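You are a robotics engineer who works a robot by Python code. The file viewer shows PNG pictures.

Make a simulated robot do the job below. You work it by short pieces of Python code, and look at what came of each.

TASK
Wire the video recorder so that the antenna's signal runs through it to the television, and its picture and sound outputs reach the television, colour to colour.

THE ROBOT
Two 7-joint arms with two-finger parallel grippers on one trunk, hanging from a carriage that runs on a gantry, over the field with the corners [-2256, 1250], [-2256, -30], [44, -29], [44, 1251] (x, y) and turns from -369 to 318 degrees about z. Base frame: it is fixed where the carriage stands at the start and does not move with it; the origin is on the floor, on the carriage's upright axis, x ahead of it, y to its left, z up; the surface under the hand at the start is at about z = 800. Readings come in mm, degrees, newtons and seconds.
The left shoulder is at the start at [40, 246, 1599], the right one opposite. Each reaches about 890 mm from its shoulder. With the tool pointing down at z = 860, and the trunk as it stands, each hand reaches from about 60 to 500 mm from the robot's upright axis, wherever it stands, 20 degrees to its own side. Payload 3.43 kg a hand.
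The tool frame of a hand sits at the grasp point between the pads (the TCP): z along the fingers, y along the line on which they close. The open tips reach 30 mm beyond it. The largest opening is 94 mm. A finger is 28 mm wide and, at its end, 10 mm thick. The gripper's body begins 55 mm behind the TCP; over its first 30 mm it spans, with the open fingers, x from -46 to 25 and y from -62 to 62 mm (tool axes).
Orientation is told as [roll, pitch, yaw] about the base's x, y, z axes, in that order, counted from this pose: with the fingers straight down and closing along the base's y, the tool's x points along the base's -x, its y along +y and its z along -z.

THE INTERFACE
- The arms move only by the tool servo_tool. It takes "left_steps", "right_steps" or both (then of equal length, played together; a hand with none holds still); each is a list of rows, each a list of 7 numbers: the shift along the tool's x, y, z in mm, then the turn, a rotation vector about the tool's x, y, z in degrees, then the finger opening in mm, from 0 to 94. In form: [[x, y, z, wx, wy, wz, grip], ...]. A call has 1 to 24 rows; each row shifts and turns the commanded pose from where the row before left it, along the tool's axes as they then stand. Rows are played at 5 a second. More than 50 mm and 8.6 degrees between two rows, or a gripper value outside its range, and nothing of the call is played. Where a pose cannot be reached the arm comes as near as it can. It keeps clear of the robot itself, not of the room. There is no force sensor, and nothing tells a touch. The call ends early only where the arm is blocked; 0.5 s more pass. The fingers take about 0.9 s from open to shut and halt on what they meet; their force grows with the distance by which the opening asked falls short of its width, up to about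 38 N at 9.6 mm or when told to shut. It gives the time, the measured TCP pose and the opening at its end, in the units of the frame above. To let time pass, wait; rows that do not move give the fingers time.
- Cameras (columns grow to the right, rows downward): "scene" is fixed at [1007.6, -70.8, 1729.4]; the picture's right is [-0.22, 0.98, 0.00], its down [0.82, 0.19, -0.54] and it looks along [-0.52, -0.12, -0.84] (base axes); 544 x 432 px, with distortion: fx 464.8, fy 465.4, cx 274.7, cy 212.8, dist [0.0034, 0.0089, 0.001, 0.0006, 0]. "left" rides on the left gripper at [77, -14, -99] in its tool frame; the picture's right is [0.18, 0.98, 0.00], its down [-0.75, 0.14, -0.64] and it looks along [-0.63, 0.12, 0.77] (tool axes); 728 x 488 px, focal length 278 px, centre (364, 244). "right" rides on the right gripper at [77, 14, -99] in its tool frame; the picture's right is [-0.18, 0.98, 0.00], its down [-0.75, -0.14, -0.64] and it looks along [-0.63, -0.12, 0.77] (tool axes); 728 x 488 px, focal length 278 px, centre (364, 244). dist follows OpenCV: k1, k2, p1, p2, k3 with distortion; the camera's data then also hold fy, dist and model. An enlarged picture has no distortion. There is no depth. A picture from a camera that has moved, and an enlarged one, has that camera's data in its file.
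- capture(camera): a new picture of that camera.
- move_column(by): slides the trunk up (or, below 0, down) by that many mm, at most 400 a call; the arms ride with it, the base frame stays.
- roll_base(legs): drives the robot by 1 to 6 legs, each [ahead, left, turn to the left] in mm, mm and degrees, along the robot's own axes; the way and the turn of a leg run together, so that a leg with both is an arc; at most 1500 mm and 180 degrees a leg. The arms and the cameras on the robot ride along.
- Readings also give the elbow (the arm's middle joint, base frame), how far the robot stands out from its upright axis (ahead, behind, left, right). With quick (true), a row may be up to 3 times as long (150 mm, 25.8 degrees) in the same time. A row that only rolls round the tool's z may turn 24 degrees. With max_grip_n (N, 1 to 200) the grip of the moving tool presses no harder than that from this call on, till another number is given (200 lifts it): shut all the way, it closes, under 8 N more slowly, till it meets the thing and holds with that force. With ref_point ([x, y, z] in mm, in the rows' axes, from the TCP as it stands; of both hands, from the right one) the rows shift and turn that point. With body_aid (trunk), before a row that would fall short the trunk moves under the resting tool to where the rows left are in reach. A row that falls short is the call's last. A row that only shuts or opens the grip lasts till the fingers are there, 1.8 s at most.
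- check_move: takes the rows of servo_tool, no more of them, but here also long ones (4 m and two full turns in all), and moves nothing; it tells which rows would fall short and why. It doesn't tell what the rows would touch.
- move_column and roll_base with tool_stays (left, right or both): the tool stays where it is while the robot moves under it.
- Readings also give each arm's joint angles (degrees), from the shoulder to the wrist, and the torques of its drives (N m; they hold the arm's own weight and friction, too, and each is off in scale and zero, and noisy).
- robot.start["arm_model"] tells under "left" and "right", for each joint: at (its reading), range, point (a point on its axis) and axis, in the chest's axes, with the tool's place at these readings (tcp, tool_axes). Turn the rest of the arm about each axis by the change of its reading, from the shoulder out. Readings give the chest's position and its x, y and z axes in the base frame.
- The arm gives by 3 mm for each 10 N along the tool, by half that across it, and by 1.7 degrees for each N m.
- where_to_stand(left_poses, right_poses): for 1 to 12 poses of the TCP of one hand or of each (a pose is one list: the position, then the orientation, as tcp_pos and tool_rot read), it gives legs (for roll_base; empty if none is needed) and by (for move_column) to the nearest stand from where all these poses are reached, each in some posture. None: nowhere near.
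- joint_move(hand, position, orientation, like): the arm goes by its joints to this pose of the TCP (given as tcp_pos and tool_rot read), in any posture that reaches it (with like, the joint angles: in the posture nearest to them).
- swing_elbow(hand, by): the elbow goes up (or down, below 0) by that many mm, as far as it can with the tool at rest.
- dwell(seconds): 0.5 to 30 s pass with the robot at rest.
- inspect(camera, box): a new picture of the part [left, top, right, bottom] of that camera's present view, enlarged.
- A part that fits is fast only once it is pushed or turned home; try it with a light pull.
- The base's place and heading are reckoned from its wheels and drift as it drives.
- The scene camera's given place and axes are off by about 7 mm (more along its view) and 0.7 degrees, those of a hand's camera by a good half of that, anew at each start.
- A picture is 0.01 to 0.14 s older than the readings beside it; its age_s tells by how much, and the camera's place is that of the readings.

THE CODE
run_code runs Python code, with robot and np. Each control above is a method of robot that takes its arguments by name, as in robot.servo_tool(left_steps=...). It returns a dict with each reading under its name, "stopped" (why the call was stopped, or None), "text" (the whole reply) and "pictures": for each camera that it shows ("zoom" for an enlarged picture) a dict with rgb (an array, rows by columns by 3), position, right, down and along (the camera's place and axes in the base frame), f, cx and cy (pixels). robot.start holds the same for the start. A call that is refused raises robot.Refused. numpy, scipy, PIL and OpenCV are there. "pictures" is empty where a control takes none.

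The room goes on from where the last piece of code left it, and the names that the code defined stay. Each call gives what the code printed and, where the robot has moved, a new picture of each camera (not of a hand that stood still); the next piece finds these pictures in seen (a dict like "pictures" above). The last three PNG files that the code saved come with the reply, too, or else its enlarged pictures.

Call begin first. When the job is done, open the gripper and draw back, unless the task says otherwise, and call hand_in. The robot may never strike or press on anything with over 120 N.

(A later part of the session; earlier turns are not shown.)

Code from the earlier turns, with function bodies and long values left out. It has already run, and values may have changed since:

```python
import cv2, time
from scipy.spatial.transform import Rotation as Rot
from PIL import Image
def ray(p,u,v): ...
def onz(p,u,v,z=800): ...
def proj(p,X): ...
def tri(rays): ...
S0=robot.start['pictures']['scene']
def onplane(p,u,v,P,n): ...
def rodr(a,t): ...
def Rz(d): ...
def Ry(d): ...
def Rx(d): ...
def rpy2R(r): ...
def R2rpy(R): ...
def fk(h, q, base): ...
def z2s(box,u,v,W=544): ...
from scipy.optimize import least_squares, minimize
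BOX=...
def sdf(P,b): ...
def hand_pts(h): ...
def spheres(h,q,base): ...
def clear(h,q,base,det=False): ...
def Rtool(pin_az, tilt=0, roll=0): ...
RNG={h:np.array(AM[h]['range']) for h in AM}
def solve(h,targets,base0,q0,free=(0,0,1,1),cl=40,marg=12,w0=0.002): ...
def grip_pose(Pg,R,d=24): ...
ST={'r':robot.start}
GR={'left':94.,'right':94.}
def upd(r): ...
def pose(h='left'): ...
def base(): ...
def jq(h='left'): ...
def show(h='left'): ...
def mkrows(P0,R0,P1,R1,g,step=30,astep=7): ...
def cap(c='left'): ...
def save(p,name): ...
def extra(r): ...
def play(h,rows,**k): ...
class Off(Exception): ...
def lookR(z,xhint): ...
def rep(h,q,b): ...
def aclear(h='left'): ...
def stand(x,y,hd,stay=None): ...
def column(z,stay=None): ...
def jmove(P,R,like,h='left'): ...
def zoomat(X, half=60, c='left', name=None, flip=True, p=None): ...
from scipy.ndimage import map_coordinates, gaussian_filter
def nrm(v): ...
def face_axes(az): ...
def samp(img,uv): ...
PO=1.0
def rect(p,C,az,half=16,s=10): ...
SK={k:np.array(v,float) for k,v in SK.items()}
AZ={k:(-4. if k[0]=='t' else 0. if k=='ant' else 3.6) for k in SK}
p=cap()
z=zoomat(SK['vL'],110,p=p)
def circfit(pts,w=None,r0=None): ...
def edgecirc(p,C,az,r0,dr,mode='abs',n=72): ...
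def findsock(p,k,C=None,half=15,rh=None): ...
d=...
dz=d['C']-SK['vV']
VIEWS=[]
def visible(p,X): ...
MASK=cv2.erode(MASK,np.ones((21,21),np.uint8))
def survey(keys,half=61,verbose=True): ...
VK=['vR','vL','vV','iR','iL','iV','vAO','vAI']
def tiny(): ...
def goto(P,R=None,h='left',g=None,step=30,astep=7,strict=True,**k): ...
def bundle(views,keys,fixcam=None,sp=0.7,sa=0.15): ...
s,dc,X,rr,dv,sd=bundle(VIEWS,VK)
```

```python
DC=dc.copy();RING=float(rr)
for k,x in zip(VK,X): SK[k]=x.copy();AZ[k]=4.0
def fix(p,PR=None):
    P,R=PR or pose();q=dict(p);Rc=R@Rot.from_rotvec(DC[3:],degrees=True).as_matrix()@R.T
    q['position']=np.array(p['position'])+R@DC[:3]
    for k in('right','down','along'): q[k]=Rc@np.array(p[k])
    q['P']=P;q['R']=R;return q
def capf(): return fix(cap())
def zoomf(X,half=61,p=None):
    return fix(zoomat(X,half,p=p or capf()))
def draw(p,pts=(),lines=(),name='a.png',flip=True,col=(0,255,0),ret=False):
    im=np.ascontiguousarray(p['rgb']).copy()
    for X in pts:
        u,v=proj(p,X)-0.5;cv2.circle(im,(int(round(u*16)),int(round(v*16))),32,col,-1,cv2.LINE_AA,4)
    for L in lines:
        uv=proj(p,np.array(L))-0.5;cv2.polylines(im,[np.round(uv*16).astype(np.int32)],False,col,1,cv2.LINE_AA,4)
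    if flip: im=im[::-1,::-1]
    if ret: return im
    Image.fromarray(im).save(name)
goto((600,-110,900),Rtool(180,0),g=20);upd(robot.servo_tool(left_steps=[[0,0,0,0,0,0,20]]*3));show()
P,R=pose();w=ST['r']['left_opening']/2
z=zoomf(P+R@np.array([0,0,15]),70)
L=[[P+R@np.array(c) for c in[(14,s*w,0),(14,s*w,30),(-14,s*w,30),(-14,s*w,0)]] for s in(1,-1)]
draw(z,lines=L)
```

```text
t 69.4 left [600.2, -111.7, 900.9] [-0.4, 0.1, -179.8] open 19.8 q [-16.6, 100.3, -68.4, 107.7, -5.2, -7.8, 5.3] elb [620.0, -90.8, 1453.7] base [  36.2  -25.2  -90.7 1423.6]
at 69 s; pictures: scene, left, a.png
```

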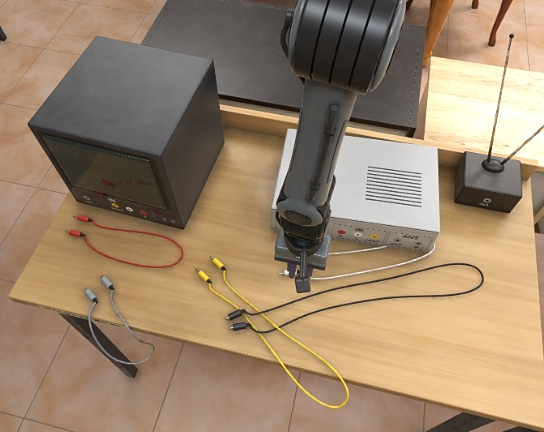

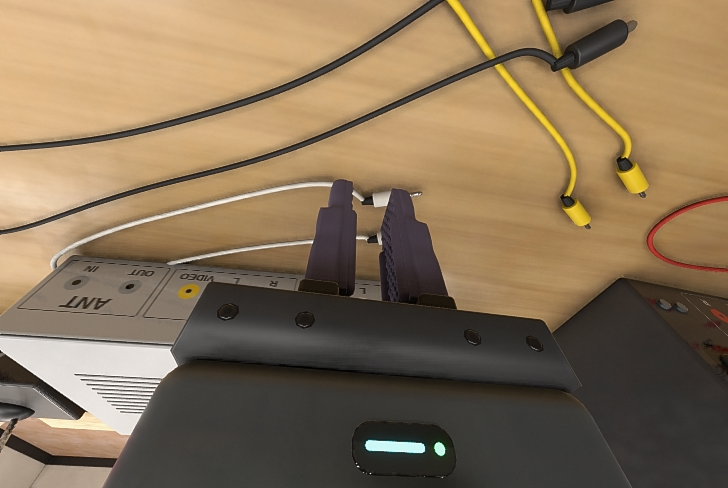

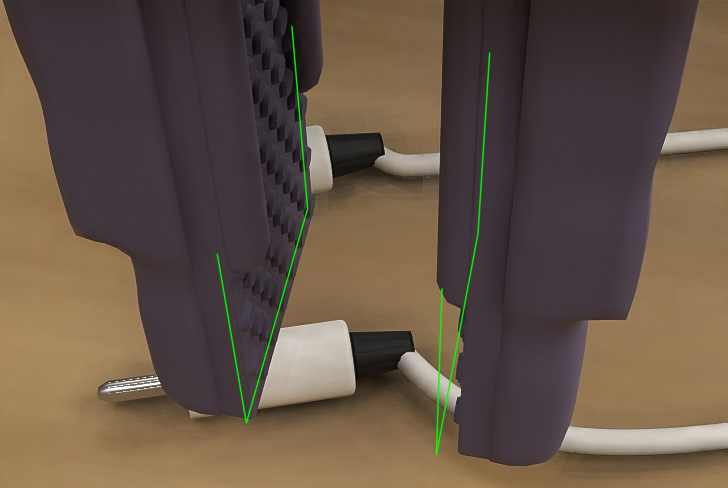

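```python
W2=np.array([574,-133,806.])
PV=[]
for P,R in[((560,-133,870),Rtool(180,0)),((500,-133,935),Rtool(180,-15)),((574,-130,865),Rtool(-90,0))]:
    goto(P,R,g=94);print(aclear());PV.append(zoomf(W2,61))
for i,z in enumerate(PV): save(z,'abc'[i]+'.png')
```

```text
{'vcr': (140, 57)}
{}
{'vcr': (142, 54)}
at 75 s; pictures: scene, left, a.png, b.png, c.png
```

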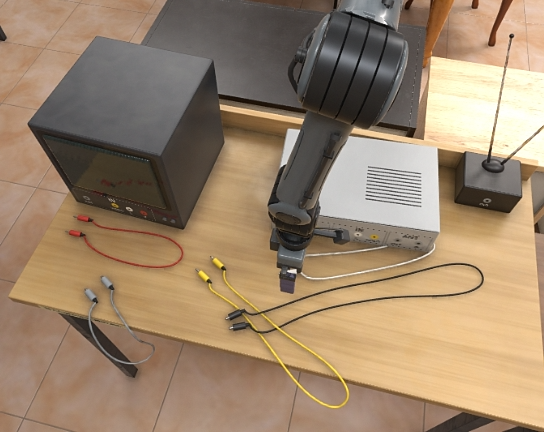

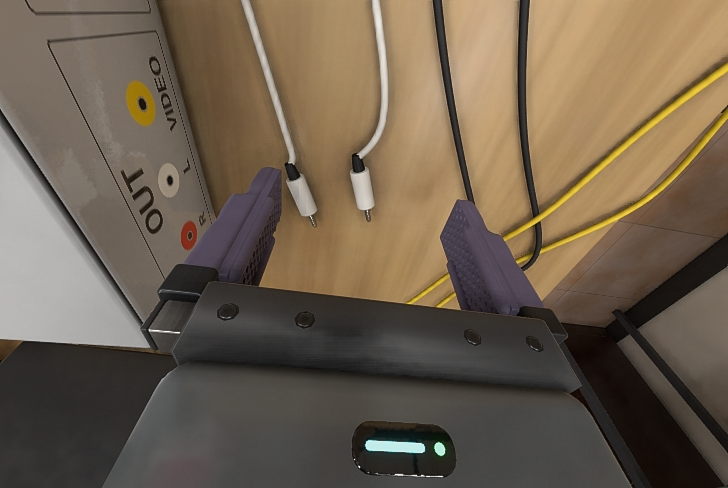

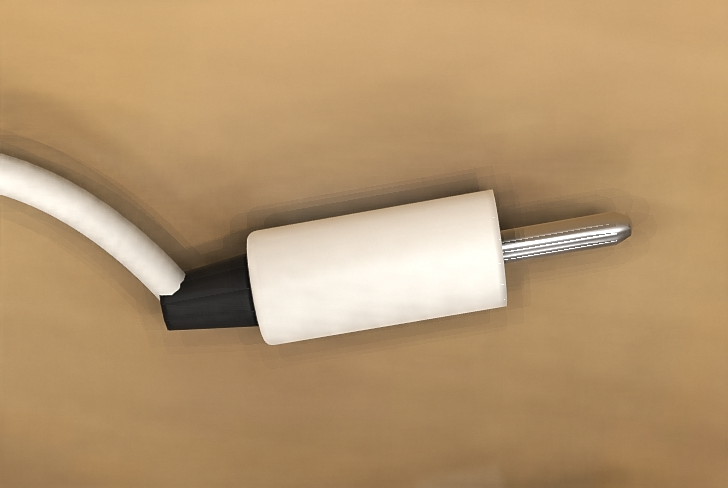

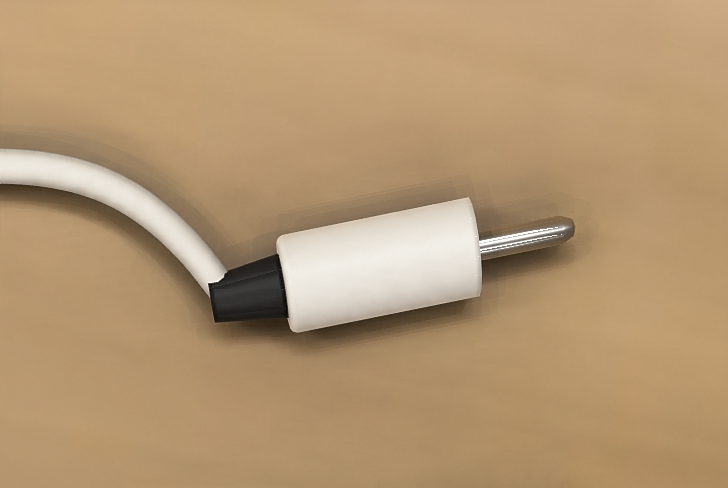

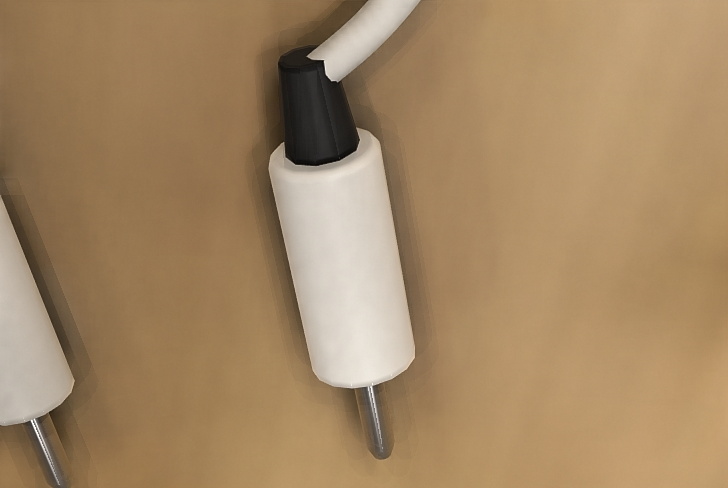

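```python
a,b,c=PV
tip,e=tri([ray(a,632,224),ray(b,575,226),ray(c,383,459)]);print('tip',tip,e)
bt,e=tri([ray(a,165,311),ray(b,211,303),ray(c,302,58)]);print('boot',bt,e)
zc=(tip[2]+bt[2])/2;print(np.linalg.norm(tip-bt))
for p,pts in((a,[(632,224),(500,248),(256,290),(165,311)]),(b,[(575,226),(474,247),(287,285),(211,303)])):
    X=np.array([onz(p,u,v,zc) for u,v in pts]);print(X,np.linalg.norm(np.diff(X,axis=0),axis=1))
def wid(p,u1,u2,X):
    d1=ray(p,*u1)[1];d2=ray(p,*u2)[1];return np.linalg.norm(X-p['position'])*np.linalg.norm(d1-d2)
F=onz(a,500,248,zc)
print('dia',wid(a,(494,190),(506,307),F),wid(b,(469,198),(481,297),F),'pin',wid(a,(560,219),(565,251),F))
tiny()
```

```text
tip [ 581.27 -159.88  806.59] [0.46, 0.37, 0.1]
boot [ 563.46 -113.51  806.94] [0.28, 0.38, 0.2]
49.67522224837745
[[ 581.38 -159.35  806.77]
 [ 576.44 -146.62  806.77]
 [ 567.34 -122.41  806.77]
 [ 563.26 -113.25  806.77]] [13.65 25.87 10.03]
[[ 581.25 -160.22  806.77]
 [ 576.36 -147.41  806.77]
 [ 567.38 -123.57  806.77]
 [ 563.41 -113.88  806.77]] [13.7  25.48 10.47]
dia 11.761421644849232 11.780758777583628 pin 3.2247627407833876
at 75 s; pictures: t.png
```

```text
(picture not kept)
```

```python
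TZ=800.8
BOX['table']=(np.array([470.,-165,TZ-20]),np.array([300.,545,20]),0.)
BOX['vcr']=(np.array([346.,-30,843]),np.array([118.,178,43]),4.0)
P,R,pts,_=fk('right',[70,30,-10,75,0,-45,0],base());print(P,R2rpy(R),pts[3])
goto(P,R,h='right',g=94);show('right')
goto((600,-200,950),Rtool(-150,0));goto((650,-300,950),Rtool(-170,10));show()
stand(40,-27,-115,'left');show();print(aclear())
column(1300,'left');show();print(aclear());show('right');tiny()
```

```text
[-462.48 -764.8  1656.28] [-119.99  -67.49    5.98] [-378.73 -348.93 1351.27]
t 77.5 right [-462.9, -768.1, 1655.7] [-119.9, -67.4, 6.0] open 94.1 q [72.2, 36.0, -18.7, 74.2, -2.6, -44.3, 11.3] elb [-403.1, -334.1, 1367.9] base [  36.2  -25.3  -90.7 1423.6]
t 81.0 left [649.9, -297.1, 949.5] [-0.1, -10.2, -169.7] open 93.8 q [-8.0, 91.8, -37.8, 85.7, -43.0, 15.0, 8.4] elb [623.4, -93.9, 1413.7] base [  36.2  -25.1  -90.7 1423.7]

t 85.3 left [646.4, -305.8, 948.9] [-0.3, -9.9, -170.6] open 93.8 q [-12.3, 102.5, -95.8, 89.4, 24.7, 20.7, 39.8] elb [549.1, -320.1, 1466.9] base [  41.   -25.8 -115.7 1424. ]
{}

t 87.8 left [646.6, -305.5, 949.4] [-0.3, -9.9, -170.6] open 93.8 q [-13.6, 120.9, -100.1, 102.3, 30.0, 26.6, 40.0] elb [508.7, -328.9, 1444.3] base [  39.6  -27.4 -115.7 1301. ]
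{}
t 87.8 right [-726.6, -489.6, 1531.8] [-120.0, -67.3, -18.9] open 94.1 q [72.1, 36.0, -18.7, 74.3, -2.5, -44.2, 11.3] elb [-491.5, -118.9, 1244.6] base [  39.6  -27.4 -115.7 1301. ]
at 88 s; pictures: scene, right, left, t.png
```

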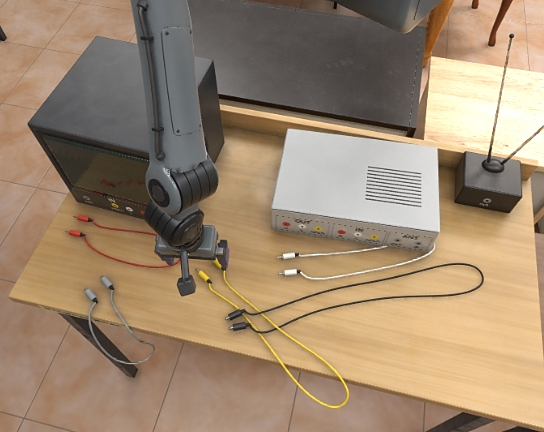

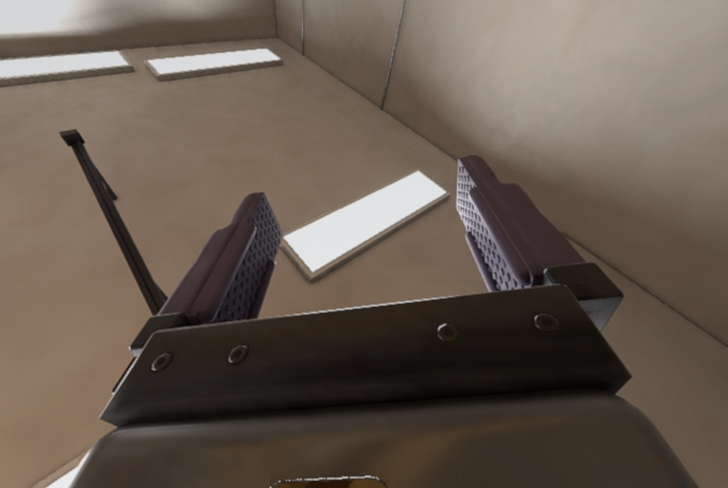

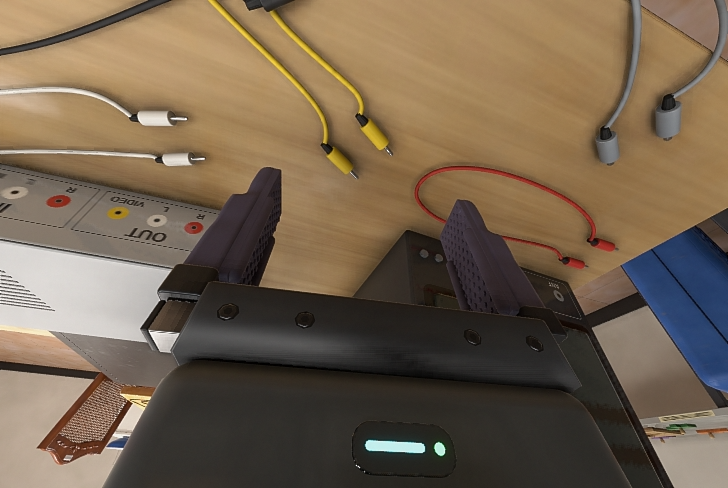

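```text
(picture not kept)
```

```python
def ikloc(h,P,R,q0,b):
    q=np.array(q0,float)
    for it in range(30):
        P1,R1,pts,axs=fk(h,q,b)
        e=np.concatenate([P-P1,Rot.from_matrix(R@R1.T).as_rotvec()*200])
        if np.linalg.norm(e)<0.1: break
        J=np.vstack([np.cross(axs,P1-pts).T,axs.T*200])
        dq=J.T@np.linalg.solve(J@J.T+np.eye(6)*25,e);m=np.abs(dq).max()
        q=np.clip(q+np.degrees(dq)*min(1,0.2/m),RNG[h][:,0],RNG[h][:,1])
    return q,np.linalg.norm(e)
def predict(P,R,h='left',n=6):
    P0,R0=pose(h);q=jq(h);rv=Rot.from_matrix(R0.T@R).as_rotvec();worst=(1e9,)
    for t in np.linspace(0,1,n+1)[1:]:
        q,e=ikloc(h,P0+(np.array(P)-P0)*t,R0@Rot.from_rotvec(rv*t).as_matrix(),q,base())
        d=clear(h,q,base(),1);k=min(d,key=lambda k:d[k][0])
        if d[k][0]<worst[0]: worst=(d[k][0],k)
    return worst,q,e
def sgoto(P,R=None,g=None,seg=70,minc=8,**k):
    P0,R0=pose();P=np.array(P,float);R=R0 if R is None else R
    rv=Rot.from_matrix(R0.T@R).as_rotvec();n=int(max(1,np.ceil(np.linalg.norm(P-P0)/seg),np.ceil(np.degrees(np.linalg.norm(rv))/30)))
    i=0
    while i<n:
        w,q,e=predict(P,R)
        j=n if w[0]>90 and e<1 else i+1
        Pi=P0+(P-P0)*j/n;Ri=R0@Rot.from_rotvec(rv*j/n).as_matrix()
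        w,q,e=predict(Pi,Ri,n=3)
        if w[0]<minc or e>3: print('sgoto halts before',Pi,w,q,e);raise Off()
        r=goto(Pi,Ri,g=g,**k);i=j
    return r
for k in('tA','tV','tL','tR'): SK[k][2]=838
SK['tA']+=[3,6,0];SK['tV']+=[3,6,0];SK['tL']+=[3,6,0];SK['tR']+=[3,6,0]
sgoto((600,-520,880),Rtool(176,22));show();print(aclear())
p=capf();draw(p,[SK[k] for k in('tA','tV','tL','tR')])
```

```text
t 89.9 left [601.5, -520.1, 880.3] [-0.2, -21.8, 176.4] open 93.8 q [-27.7, 103.3, -48.9, 70.4, -1.6, 50.4, 31.9] elb [529.4, -355.0, 1339.2] base [  39.6  -27.3 -115.7 1301. ]
{'tv': (90, 66)}
at 90 s; pictures: scene, left, a.png
```

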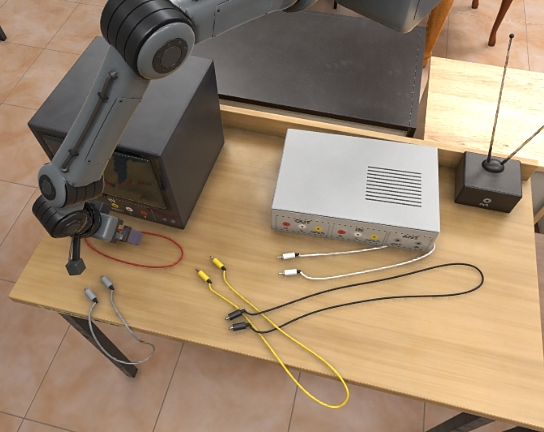

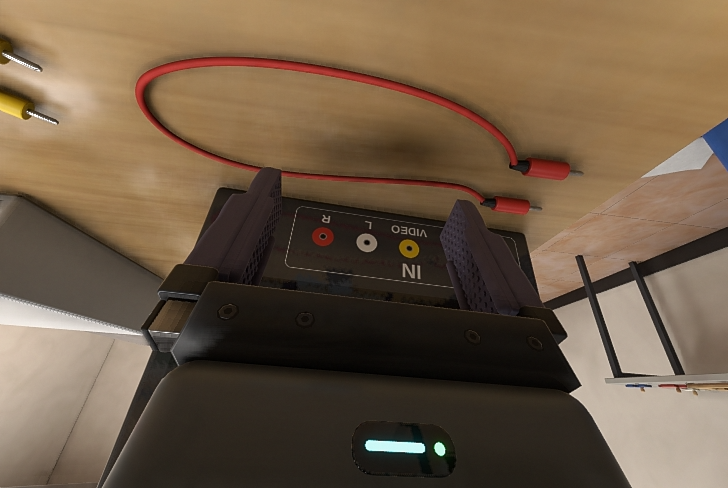

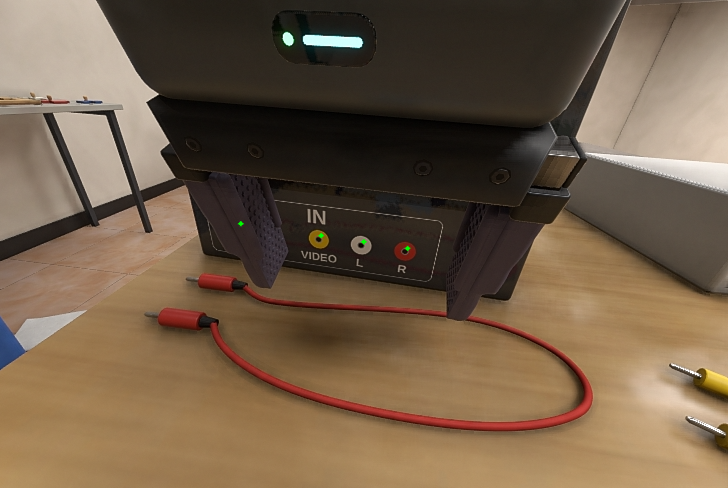

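```python
TK=['tA','tV','tL','tR']
VIEWS=[]
survey(TK)
for P,R in[((575,-560,865),Rtool(176,25,10)),((580,-600,870),Rtool(190,25,15)),((590,-500,870),Rtool(205,22,10)),((580,-520,865),Rtool(160,25,0))]:
    sgoto(P,R);print(aclear(),jq());survey(TK,verbose=False)
s,_,X,_,dv,sd=bundle(VIEWS,TK,fixcam=DC)
print(s.cost,len(s.fun));print(X,np.linalg.norm(np.diff(X,axis=0),axis=1));print(np.degrees(np.arctan2(X[0,0]-X[3,0],X[3,1]-X[0,1])))
sgoto((580,-330,930),Rtool(-110,40));show();print(aclear())
TVS=capf();draw(TVS,X)
```

```text
tV [ 511.77 -563.95  833.38] rh 2.24 rr 8.51 qr 1.00 sc 0.96
   tL [ 514.32 -528.27  833.84] rh 2.23 rr 8.48 qr 1.00 sc 0.93
   tR [ 516.87 -492.83  834.31] rh 2.22 rr 8.43 qr 1.00 sc 0.74
{'tv': (74, 45)} [-23.1  98.5 -47.5  69.2   3.   46.6  30.2]
{'tv': (71, 38)} [-17.4  96.8 -50.4  68.6   6.6  38.1  42.3]
{'tv': (70, 27)} [-15.8 107.2 -73.9  86.9  26.7  22.3  63.1]
{'tv': (71, 37)} [-49.5 105.1 -30.6  67.4  -0.5  56.1  19.9]
5.808967742796175 76
[[ 512.27 -634.49  835.88]
 [ 516.09 -561.88  836.07]
 [ 518.04 -526.    836.16]
 [ 519.15 -489.99  835.78]] [72.71 35.94 36.02]
-2.726877910779321
t 99.6 left [579.7, -330.4, 930.6] [0.1, -39.8, -110.1] open 93.8 q [0.0, 107.2, -123.0, 107.1, 71.1, 4.3, 88.9] elb [550.8, -295.5, 1377.4] base [  39.5  -25.6 -115.7 1301.2]
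{}
at 100 s; pictures: scene, left, a.png
```

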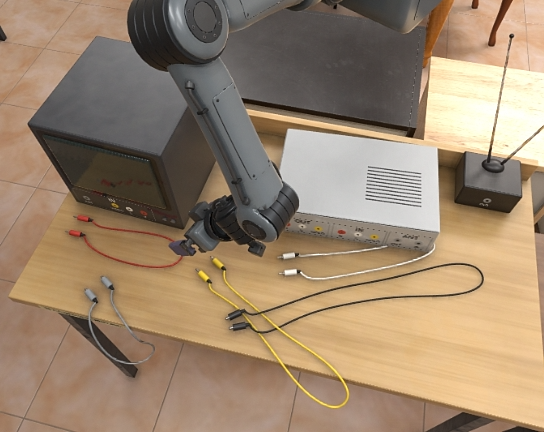

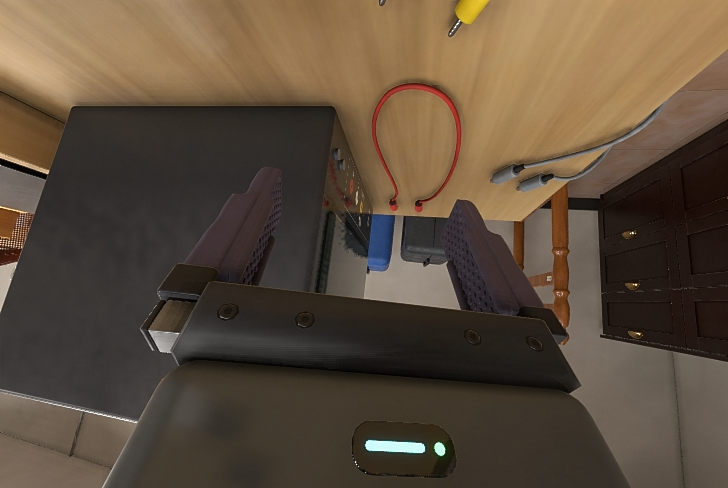

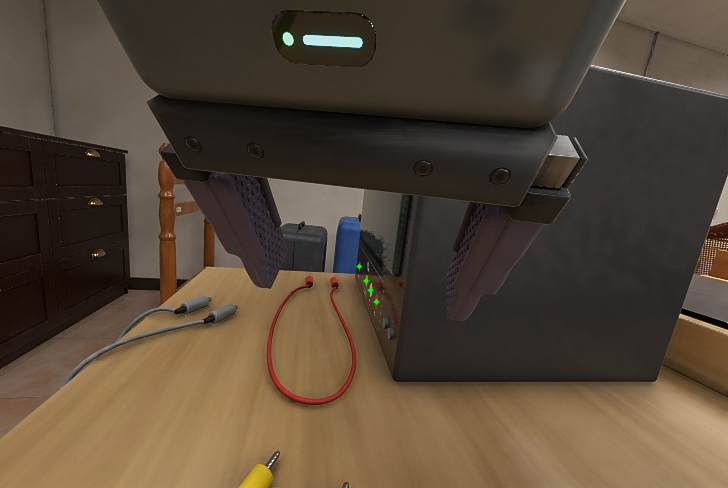

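```python
for k,x in zip(TK,X): SK[k]=x.copy();AZ[k]=-2.7
print(onz(TVS,728-395,488-382,TZ),onz(TVS,728-657,488-382,TZ))
c0=onz(TVS,728-395,488-382,TZ)
print(onplane(TVS,728-590,488-66,c0,Rz(-2.7)@[0,1,0]))
print(tri([ray(S0,160.5,156),ray(TVS,*proj(TVS,c0+[0,0,262]))]))
z=zoomf((522,-420,890),110);draw(z,name='b.png')
n=Rz(-2.7)@np.array([1.,0,0]);cc=np.array([518.,-526,933])-n*139+Rz(-2.7)@np.array([0,-2,0])
BOX['tv']=(cc,np.array([141.,141,134]),-2.7)
sgoto((660,-400,930),Rtool(-150,15));sgoto((705,-510,885),Rtool(-150,5));show();print(aclear())
GZ=zoomf((700,-527,808),90);draw(GZ)
```

```text
[ 520.54 -401.1   800.8 ] [ 240.62 -386.69  800.8 ]
[ 406.12 -395.71 1069.39]
(array([ 520.86, -398.19, 1061.82]), [0.95, 0.95])
t 102.9 left [704.5, -505.4, 884.8] [0.0, -4.8, -149.9] open 93.8 q [-30.0, 104.7, -57.0, 66.0, 2.9, 38.9, 65.5] elb [527.0, -353.3, 1345.1] base [  39.6  -25.4 -115.7 1301.2]
{}
at 103 s; pictures: scene, left, b.png, a.png
```

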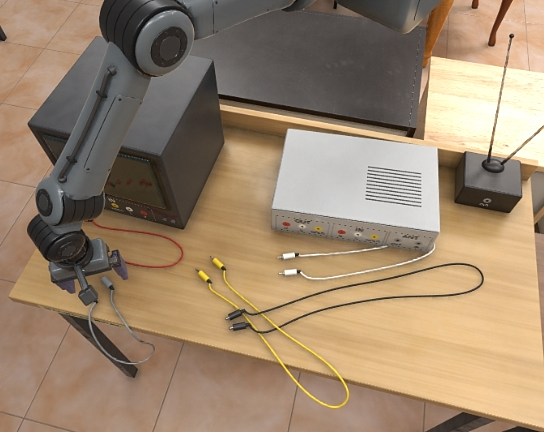

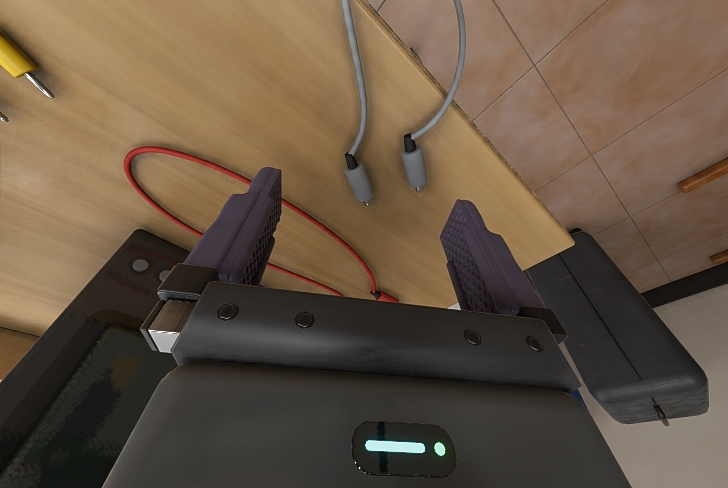

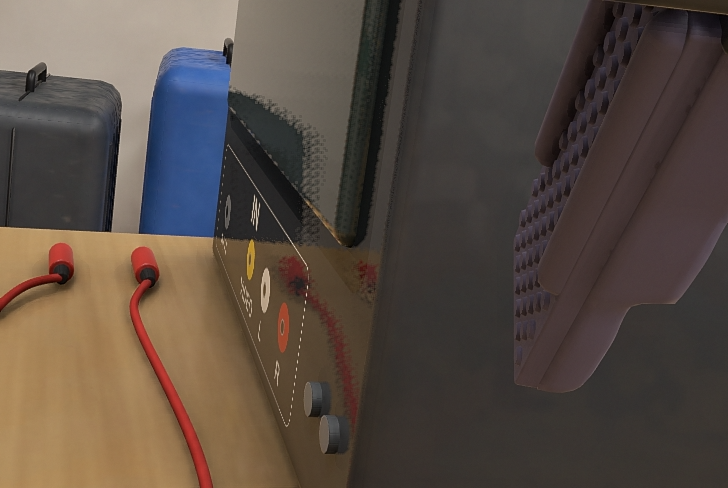

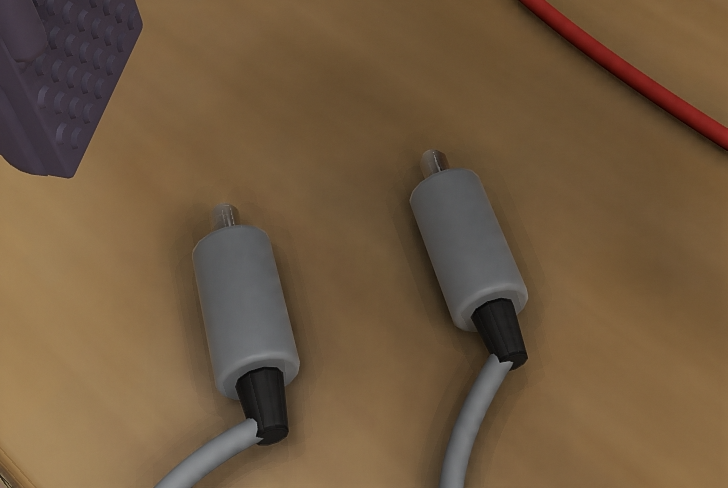

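```python
sgoto((700,-505,885),Rtool(-80,0));show();print(aclear())
GZ2=zoomf((700,-527,808),90);draw(GZ2)
```

```text
t 105.5 left [698.2, -507.9, 884.6] [-0.2, 0.1, -79.9] open 93.8 q [-15.6, 102.6, -57.1, 67.9, -19.9, 33.4, 121.6] elb [533.7, -338.8, 1346.3] base [  39.2  -27.1 -115.7 1304.7]
{}
at 105 s; pictures: scene, left, a.png
```

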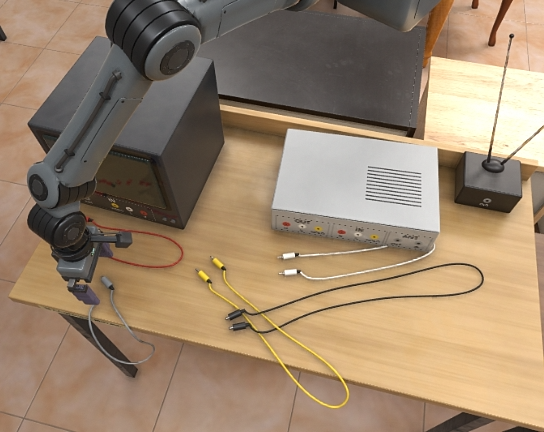

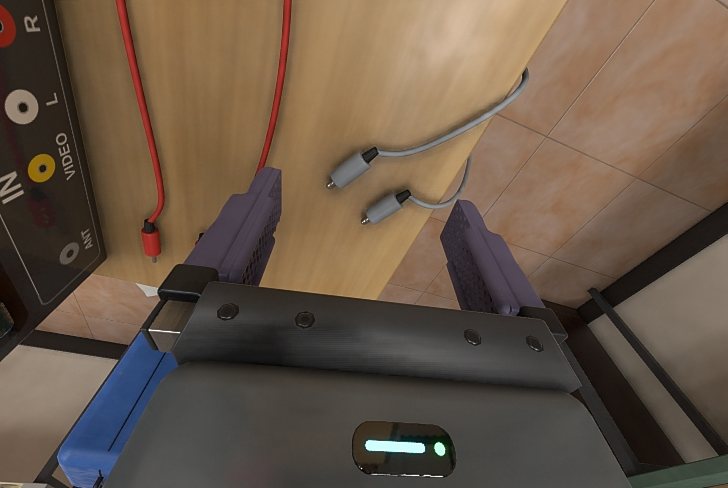

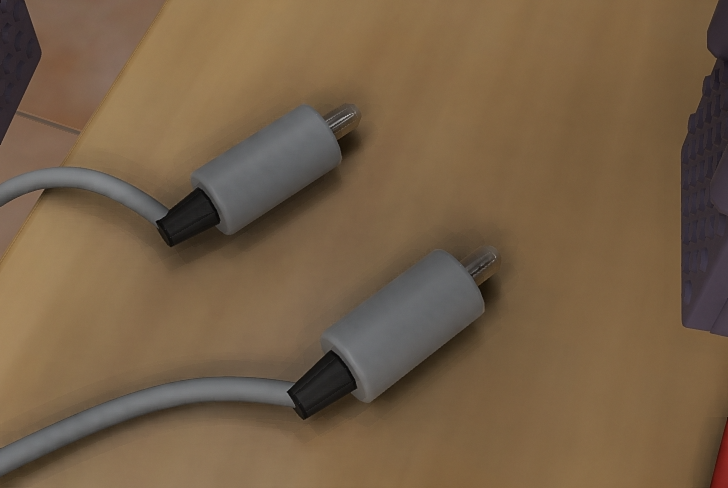

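```python
def fl(u,v): return (728-u,488-v)
for a,b in(((431,151),(495,252)),((513,360),(297,405)),((225,204),(357,109)),((272,436),(164,233))):
    print(tri([ray(GZ,*fl(*a)),ray(GZ2,*fl(*b))]))
RCA=dict(rb=6.0,Lb=26.,rp=1.6,Lp=14.);ANT=dict(rb=7.0,Lb=28.,rp=2.6,Lp=10.)
def perp(u):
    a=nrm(np.cross(u,[0.1,0.2,1.]));return a,np.cross(u,a)
def circ(C,u,r,n=48):
    a,b=perp(u);t=np.arange(n+1)*2*np.pi/n
    return C+r*(np.cos(t)[:,None]*a+np.sin(t)[:,None]*b)
def outline(p,F,u,M,parts=('side','front','rear','pin','boot')):
    # 3D points on the visible outline, with a 3D tangent, by part
    o=np.array(p['position']);out={}
    w=o-F;wp=w-u*(w@u);d=np.linalg.norm(wp);e1=wp/d;e2=np.cross(u,e1)
    def rim(s,r,a0,a1,n): 
        t=np.radians(np.linspace(a0,a1,n))[:,None];return F+u*s+r*(np.cos(t)*e1+np.sin(t)*e2),-np.sin(t)*e1+np.cos(t)*e2
    def sides(s0,s1,r0,r1,n):
        X=[];T=[]
        for sg in(1,-1):
            for t in np.linspace(0,1,n):
                r=r0+(r1-r0)*t;c=r/d+(r1-r0)/(s1-s0)*((w@u)-(s0+(s1-s0)*t))/d
                e=c*e1+sg*np.sqrt(max(0,1-c*c))*e2
                X.append(F+u*(s0+(s1-s0)*t)+r*e);T.append(nrm(u*(s1-s0)+(r1-r0)*e))
        return np.array(X),np.array(T)
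    rb,Lb,rp,Lp=M['rb'],M['Lb'],M['rp'],M['Lp']
    behind=(w@u)<0
    if 'side' in parts: out['side']=sides(-Lb+2,-1,rb,rb,14)
    if 'front' in parts: out['front']=rim(0,rb,-75,75,21) if behind else rim(0,rb,105,255,21)
    if 'rear' in parts: out['rear']=rim(-Lb,3.75,-70,70,11)
    if 'pin' in parts:
        hid=max(0,-(w@u)/d*np.sqrt(rb**2-rp**2))+0.7
        if hid<Lp-rp-1: out['pin']=sides(hid,Lp-rp-0.5,rp,rp,6)
        c=F+u*(Lp-rp);v=nrm(o-c);f1=nrm(u-v*(u@v));f2=np.cross(v,f1);t=np.radians(np.linspace(-70,70,9))[:,None]
        out['tip']=(c+rp*(np.cos(t)*f1+np.sin(t)*f2),-np.sin(t)*f1+np.cos(t)*f2)
    if 'boot' in parts: out['boot']=sides(-Lb-9.3,-Lb-0.7,2.75,3.7,6)
    return out
def drawplug(p,F,u,M,name='a.png',pts=(),lines=(),flip=True,ret=False):
    im=np.ascontiguousarray(p['rgb']).copy()
    for k,(X,T) in outline(p,F,u,M).items():
        for uv in proj(p,X)-0.5: cv2.circle(im,(int(round(uv[0]*16)),int(round(uv[1]*16))),16,(0,255,0),-1,cv2.LINE_AA,4)
    q=dict(p);q['rgb']=im
    return draw(q,pts,lines,name,flip,col=(0,255,255),ret=ret)
def findedges(p,F,u,M,parts,rng):
    img=gaussian_filter(p['rgb'].astype(np.float32),(0.8,0.8,0));E={}
    for k,(X,T) in outline(p,F,u,M,parts).items():
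        uv=proj(p,X);t=proj(p,X+T*0.1)-uv;t/=np.linalg.norm(t,axis=1)[:,None];n=np.stack([-t[:,1],t[:,0]],1)
        s=np.arange(-rng,rng+0.01,0.5)
        I=np.mean([samp(img,uv[:,None,:]+n[:,None,:]*s[None,:,None]+t[:,None,:]*o) for o in(-2,0,2)],0)
        g=np.linalg.norm(np.gradient(I,axis=1),axis=2)*np.exp(-0.5*(s/rng/1.2)**2)
        j=g[:,1:-1].argmax(1)+1;i=np.arange(len(j))
        d=(g[i,j-1]-g[i,j+1])/(2*(g[i,j-1]-2*g[i,j]+g[i,j+1])-1e-9)
        ok=(uv[:,0]>5)&(uv[:,0]<p['rgb'].shape[1]-5)&(uv[:,1]>5)&(uv[:,1]<p['rgb'].shape[0]-5)
        E[k]=(uv+n*(s[j]+0.5*np.clip(d,-1,1))[:,None],n,np.clip(g[i,j]/3,0,1)*ok)
    return E
def azel(az,el): return np.array([np.cos(np.radians(az))*np.cos(np.radians(el)),np.sin(np.radians(az))*np.cos(np.radians(el)),np.sin(np.radians(el))])
def fitplug(ps,F,az,M,el=0.,parts=('side','front','rear','pin','boot'),rngs=(14,7,4,3),prior=None,dims=False):
    x=np.array(list(F)+[az,el]+([M[k] for k in('rb','Lb','rp','Lp')] if dims else []),float)
    def un(x): return x[:3],azel(x[3],x[4]),(dict(zip(('rb','Lb','rp','Lp'),x[5:])) if dims else M)
    for rng in rngs:
        Es=[findedges(p,*un(x),parts,rng) for p in ps];x0=x.copy()
        def f(x):
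            res=[]
            for p,E in zip(ps,Es):
                O=outline(p,*un(x),parts)
                for k,(uv,n,w) in E.items():
                    res.append(((proj(p,O[k][0])-uv)*n).sum(1)*w if k in O else w*0)
            res.append((x-x0)*0.05)
            if prior: res.append(prior(x))
            return np.concatenate(res)
        s=least_squares(f,x,loss='cauchy',f_scale=max(1,rng/4));x=s.x
    sd=np.sqrt(np.diag(np.linalg.pinv(s.jac.T@s.jac)))
    return x,sd,float(np.median(np.abs(s.fun)))
t1=tri([ray(GZ,*fl(431,151)),ray(GZ2,*fl(495,252))])[0];b1=tri([ray(GZ,*fl(513,360)),ray(GZ2,*fl(297,405))])[0]
u=nrm(t1-b1);az=np.degrees(np.arctan2(u[1],u[0]));print(np.linalg.norm(t1-b1),az)
x,sd,m=fitplug([GZ,GZ2],t1-u*10,az,ANT,dims=True);print(x,sd,m)
M=dict(zip(('rb','Lb','rp','Lp'),x[5:]))
drawplug(GZ,x[:3],azel(x[3],x[4]),M);drawplug(GZ2,x[:3],azel(x[3],x[4]),M,'b.png')
x2,sd,m=fitplug(PV,(576.4,-147,806.8),-69,RCA,dims=True);print(x2,sd,m)
drawplug(PV[2],x2[:3],azel(x2[3],x2[4]),dict(zip(('rb','Lb','rp','Lp'),x2[5:])),'c.png')
```

```text
(array([ 677.17, -531.69,  809.86]), [0.89, 0.89])
(array([ 699.85, -493.88,  808.89]), [0.99, 0.99])
(array([ 710.93, -552.01,  810.03]), [1.03, 1.03])
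(array([ 734.45, -514.59,  808.72]), [1.14, 1.14])
44.10880721462267 -120.95320123456979
[ 681.54 -524.62  809.89 -121.16   -0.65    6.81   28.08    2.49    7.19] [0.04 0.06 0.12 0.12 0.39 0.03 0.1  0.06 0.13] 0.1922532891866417
[ 576.37 -146.75  806.67  -69.07    1.17    5.92   25.45    0.26   13.92] [0.02 0.03 0.06 0.08 0.24 0.02 0.07 0.03 0.09] 0.6088986124903644
at 105 s; pictures: a.png, b.png, c.png
```

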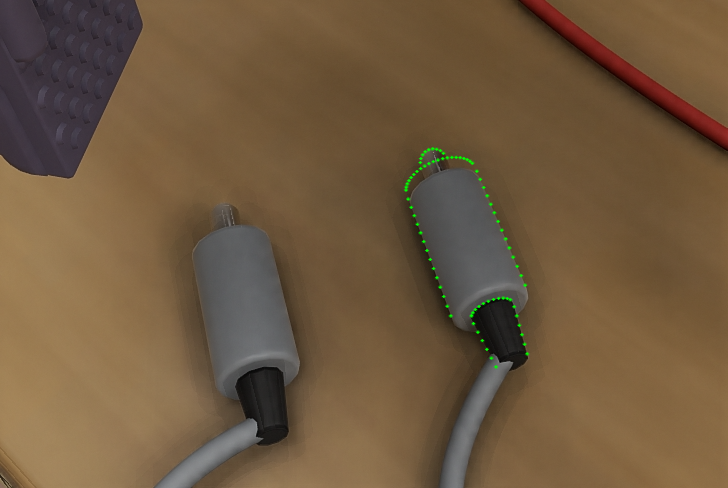

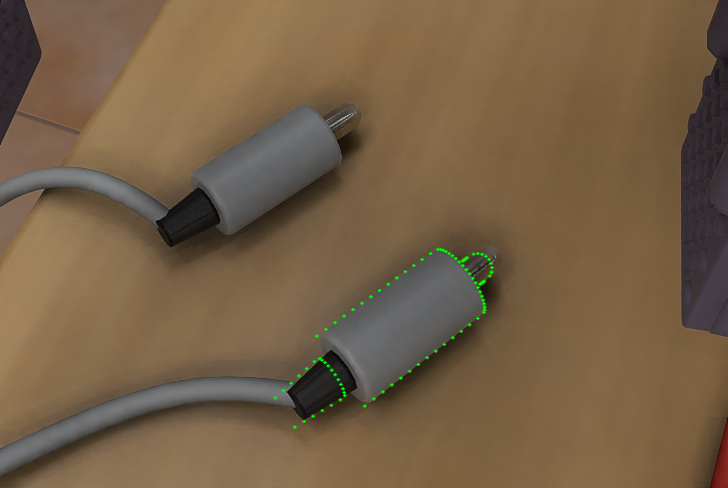

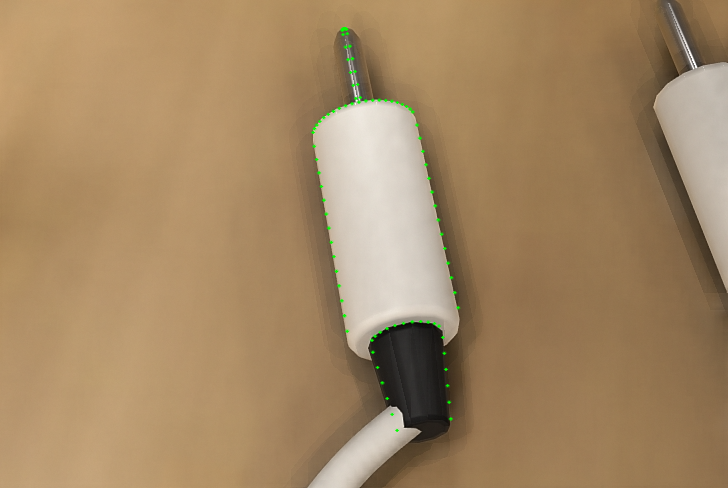

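```python
def init2(p,tip,boot,zc,M,flip=True):
    t=onz(p,*(fl(*tip) if flip else tip),zc);b=onz(p,*(fl(*boot) if flip else boot),zc);u=nrm(t-b)
    Lt=M['Lp']+M['Lb']+10
    return (t+b)/2+u*(Lt/2-M['Lp']),np.degrees(np.arctan2(u[1],u[0])),np.linalg.norm(t-b)
ANT=dict(rb=7.0,Lb=26.,rp=2.6,Lp=9.)
for p,tp,bt,nm in((GZ2,(495,252),(297,405),'a.png'),(GZ2,(357,109),(164,233),None),(GZ,(431,151),(513,360),'b.png'),(GZ,(225,204),(272,436),None)):
    F,az,L=init2(p,tp,bt,807.8,ANT)
    x,sd,m=fitplug([p],F,az,ANT,dims=True,rngs=(8,5,3),prior=lambda x:np.array([(x[2]-807.8)*30,x[4]*10]));print(round(L,1),x,m)
    if nm: drawplug(p,x[:3],azel(x[3],x[4]),dict(zip(('rb','Lb','rp','Lp'),x[5:])),nm)
for p in PV:
    x,sd,m=fitplug([p],(576.4,-147,806.8),-69,RCA,dims=True,rngs=(10,5,3),parts=('side','front','rear','boot'),prior=lambda x:np.array([(x[2]-806.8)*30,x[4]*10]));print(x,m)
```

```text
44.8 [ 681.74 -525.78  807.8  -121.06    0.      6.93   25.89    2.6     8.4 ] 0.13092377951362427
code32:31: RuntimeWarning: invalid value encountered in sqrt
  hid=max(0,-(w@u)/d*np.sqrt(rb**2-rp**2))+0.7
45.0 [ 716.14 -546.48  807.8  -121.45   -0.      6.89   25.89    2.68    9.47] 0.06862263596334489
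45.1 [ 681.68 -523.54  807.8  -120.87    0.      6.89   25.77    2.59    9.55] 0.10384421003419228
45.4 [ 716.04 -544.14  807.8  -121.31   -0.      6.93   25.72    2.64    9.54] 0.08391165895701892
[ 576.37 -146.58  806.8   -69.61   -0.      5.89   25.94    1.6    14.  ] 0.07942657868213364
[ 576.28 -147.31  806.8   -69.44   -0.      5.88   25.85    1.6    14.  ] 0.039279519217836255
[ 576.32 -146.58  806.8   -69.59   -0.      5.92   25.69    1.6    14.  ] 0.1295788710409871
at 105 s; pictures: a.png, b.png
```

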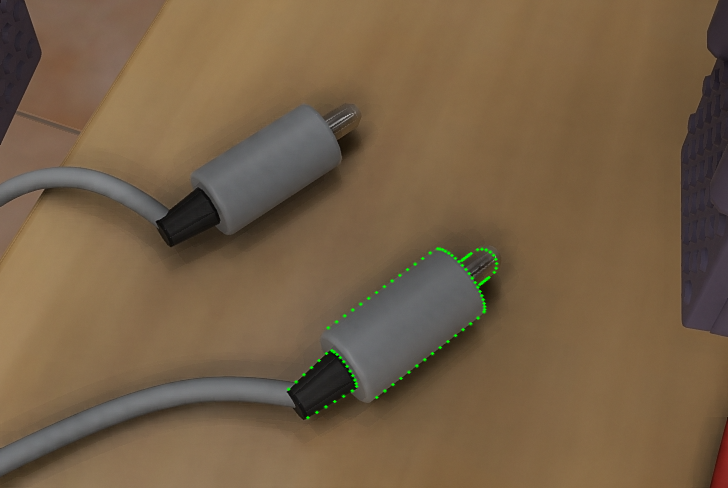

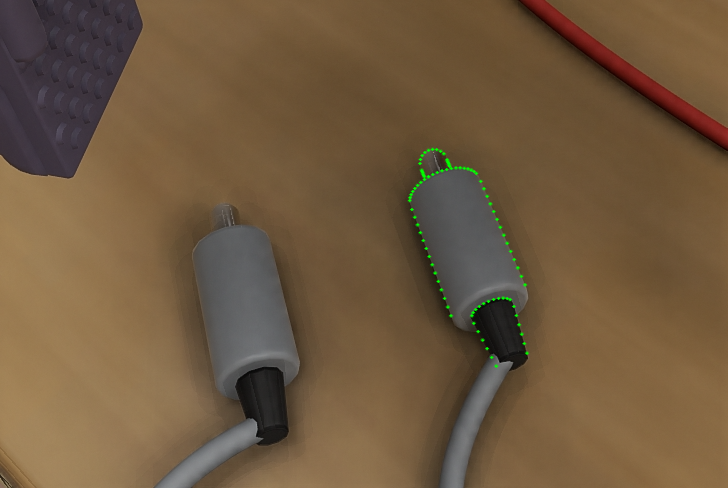

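```python
ANT=dict(rb=6.92,Lb=25.85,rp=2.6,Lp=9.55,r=7.);RCA=dict(rb=5.9,Lb=25.85,rp=1.6,Lp=13.8,r=6.)
FY=-1.7
def graspT(M,tilt,clr=1.0,prot=4.0):
    # plug front-face centre and axis in the tool frame
    t=np.radians(tilt);u=np.array([-np.cos(t),0,np.sin(t)]);up=np.array([-np.sin(t),0,-np.cos(t)])
    low=np.array([14.,FY,30]);return low+up*(M['r']-clr)+u*(28*np.cos(t)+prot),u
def rel(d=(0,0,0),w=(0,0,0),g=None,n=1,hold=0,**k):
    if g is not None: GR['left']=float(g)
    rows=[[float(x)/n for x in list(d)+list(w)]+[GR['left']]]*n+[[0,0,0,0,0,0,GR['left']]]*hold
    r=play('left',rows,**k);ex=' / '.join(x for x in extra(r).split(' / ') if 'joints allow' not in x)
    if ex: print(ex)
    return r
def wrel(dw,n=1,**k): return rel(pose()[1].T@np.array(dw,float),n=n,**k)
def totool(p,F,u): return p['R'].T@(F-p['P']),p['R'].T@u
def measure_table(F,az,M,name='a.png',parts=('side','front','rear','boot'),rngs=(20,10,5,3),zsig=1.0):
    z=zoomf(np.array(F)-azel(az,0)*12,61);zc=TZ+M['r']
    x,sd,m=fitplug([z],F,az,M,parts=parts,rngs=rngs,prior=lambda x:np.array([(x[2]-zc)/zsig,x[4]*2]))
    drawplug(z,x[:3],azel(x[3],x[4]),M,name);print('plug',x,'sd',sd,'med',round(m,2));return x,z
def hover(F,az,M,tilt=0,h=25,g=30,roll=0,**k):
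    Ft,ut=graspT(M,tilt,**k);R=Rtool(az,tilt,roll);sgoto(np.array(F)-R@Ft+[0,0,h],R,g=g);rel(hold=2)
F=np.array([681.7,-524.5,807.8]);hover(F,-121,ANT,h=22,g=32);show();print(aclear())
x,z=measure_table(F,-121,ANT)
```

```text
t 108.0 left [689.6, -511.8, 853.0] [0.3, -0.1, -120.7] open 32.3 q [-28.8, 98.9, -43.9, 65.2, -19.7, 31.2, 81.0] elb [534.3, -346.0, 1322.6] base [  39.3  -27.1 -115.7 1304.7]
{}
plug [ 680.56 -524.25  807.12 -120.84   -0.67] sd [0.11 0.25 0.34 0.11 0.43] med 0.18
at 108 s; pictures: scene, left, a.png
```

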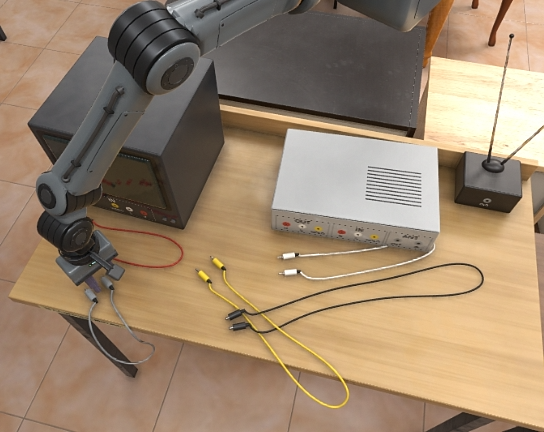

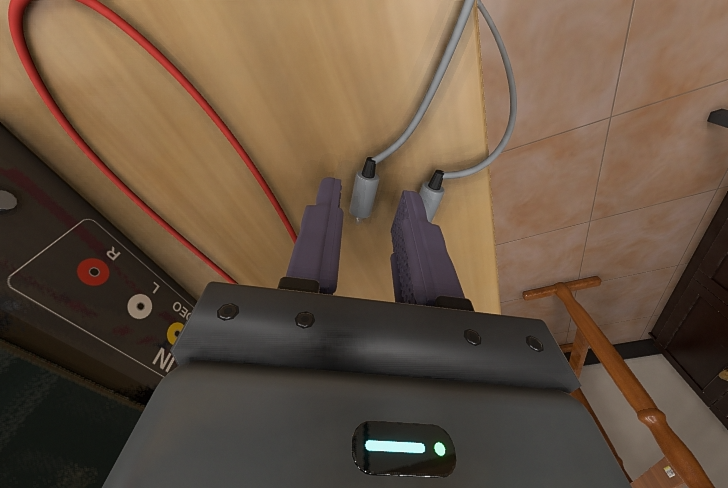

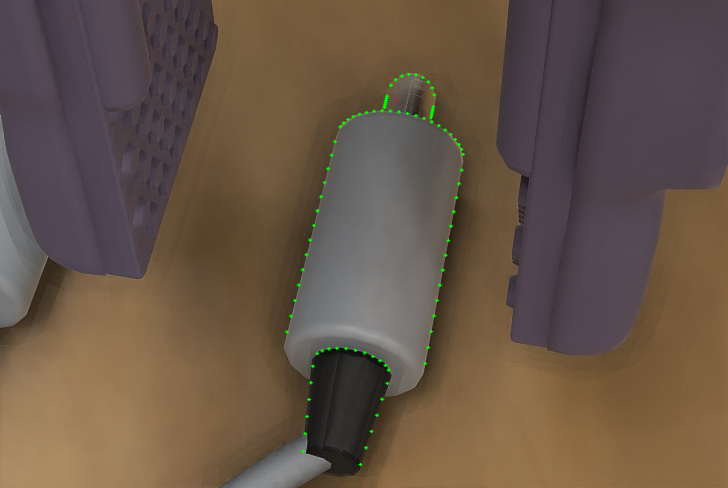

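```python
def descend(x,z,M,tilt=0,**k):
    Ft,ut=graspT(M,tilt,**k);Fc,uc=totool(z,x[:3],azel(x[3],0));d=Fc-Ft
    R=z['R'];dw=R@d;print('move',dw,'yaw err',round(float(np.degrees(np.arctan2(uc[1],np.hypot(uc[0],uc[2])))),2))
    rel(R.T@np.array([dw[0],dw[1],dw[2]*0.4]),hold=1);rel(R.T@np.array([0,0,dw[2]*0.6]),n=2,hold=2)
    return Ft,ut
def t2ae(u): return np.degrees(np.arctan2(u[1],u[0])),np.degrees(np.arcsin(u[2]))
def inhand(Ft,ut,M,name='a.png',parts=('side','front','rear','boot'),rngs=(14,8,5,3),sig=2.0,asig=3.0,z=None):
    P,R=pose();F=P+R@Ft;u=R@ut
    z=z or zoomf(F-u*10,61);az,el=t2ae(u)
    x,sd,m=fitplug([z],F,az,M,el=el,parts=parts,rngs=rngs,prior=lambda x:np.concatenate([(x[:3]-F)/sig,[(x[3]-az)/asig,(x[4]-el)/asig]]))
    u2=azel(x[3],x[4]);Fn,un=totool(z,x[:3],u2)
    if name: drawplug(z,x[:3],u2,M,name)
    print('inhand F',Fn,'dF',Fn-Ft,'tilt %.2f yaw %.2f'%(np.degrees(np.arctan2(un[2],-un[0])),np.degrees(np.arcsin(un[1]))),'sd',sd,'med',round(m,2))
    return Fn,un
Ft,ut=descend(x,z,ANT);show()
inhand(Ft,ut,ANT,'a.png')
rel(g=0,hold=3);show()
wrel((0,0,25),n=2,hold=2)
Fh,uh=inhand(Ft,ut,ANT,'b.png');show()
```

```text
move [  1.52   2.26 -21.91] yaw err -0.14
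t 109.6 left [692.1, -511.5, 830.6] [0.3, -0.1, -120.7] open 32.3 q [-31.7, 92.6, -32.9, 59.7, -29.2, 29.1, 72.0] elb [542.7, -335.2, 1288.6] base [  39.3  -27.2 -115.7 1304.7]
inhand F [-16.31  -1.66  24.49] dF [1.69 0.04 0.49] tilt 5.06 yaw 0.42 sd [0.12 0.26 0.31 0.11 0.35] med 0.39
t 111.2 left [692.0, -511.3, 830.5] [0.3, -0.1, -120.7] open 12.4 q [-31.7, 92.6, -32.9, 59.7, -29.2, 29.1, 72.0] elb [542.7, -335.2, 1288.6] base [  39.3  -27.1 -115.7 1304.7]
inhand F [-15.3   -0.78  22.12] dF [ 2.7   0.92 -1.88] tilt 2.66 yaw 0.93 sd [0.17 0.44 0.52 0.2  0.62] med 0.32
t 112.2 left [693.0, -511.1, 856.2] [0.3, -0.1, -120.7] open 12.4 q [-28.7, 99.4, -45.0, 65.3, -18.5, 31.7, 81.8] elb [534.6, -348.1, 1321.7] base [  39.3  -27.1 -115.7 1304.7]
at 113 s; pictures: scene, left, a.png, b.png
```

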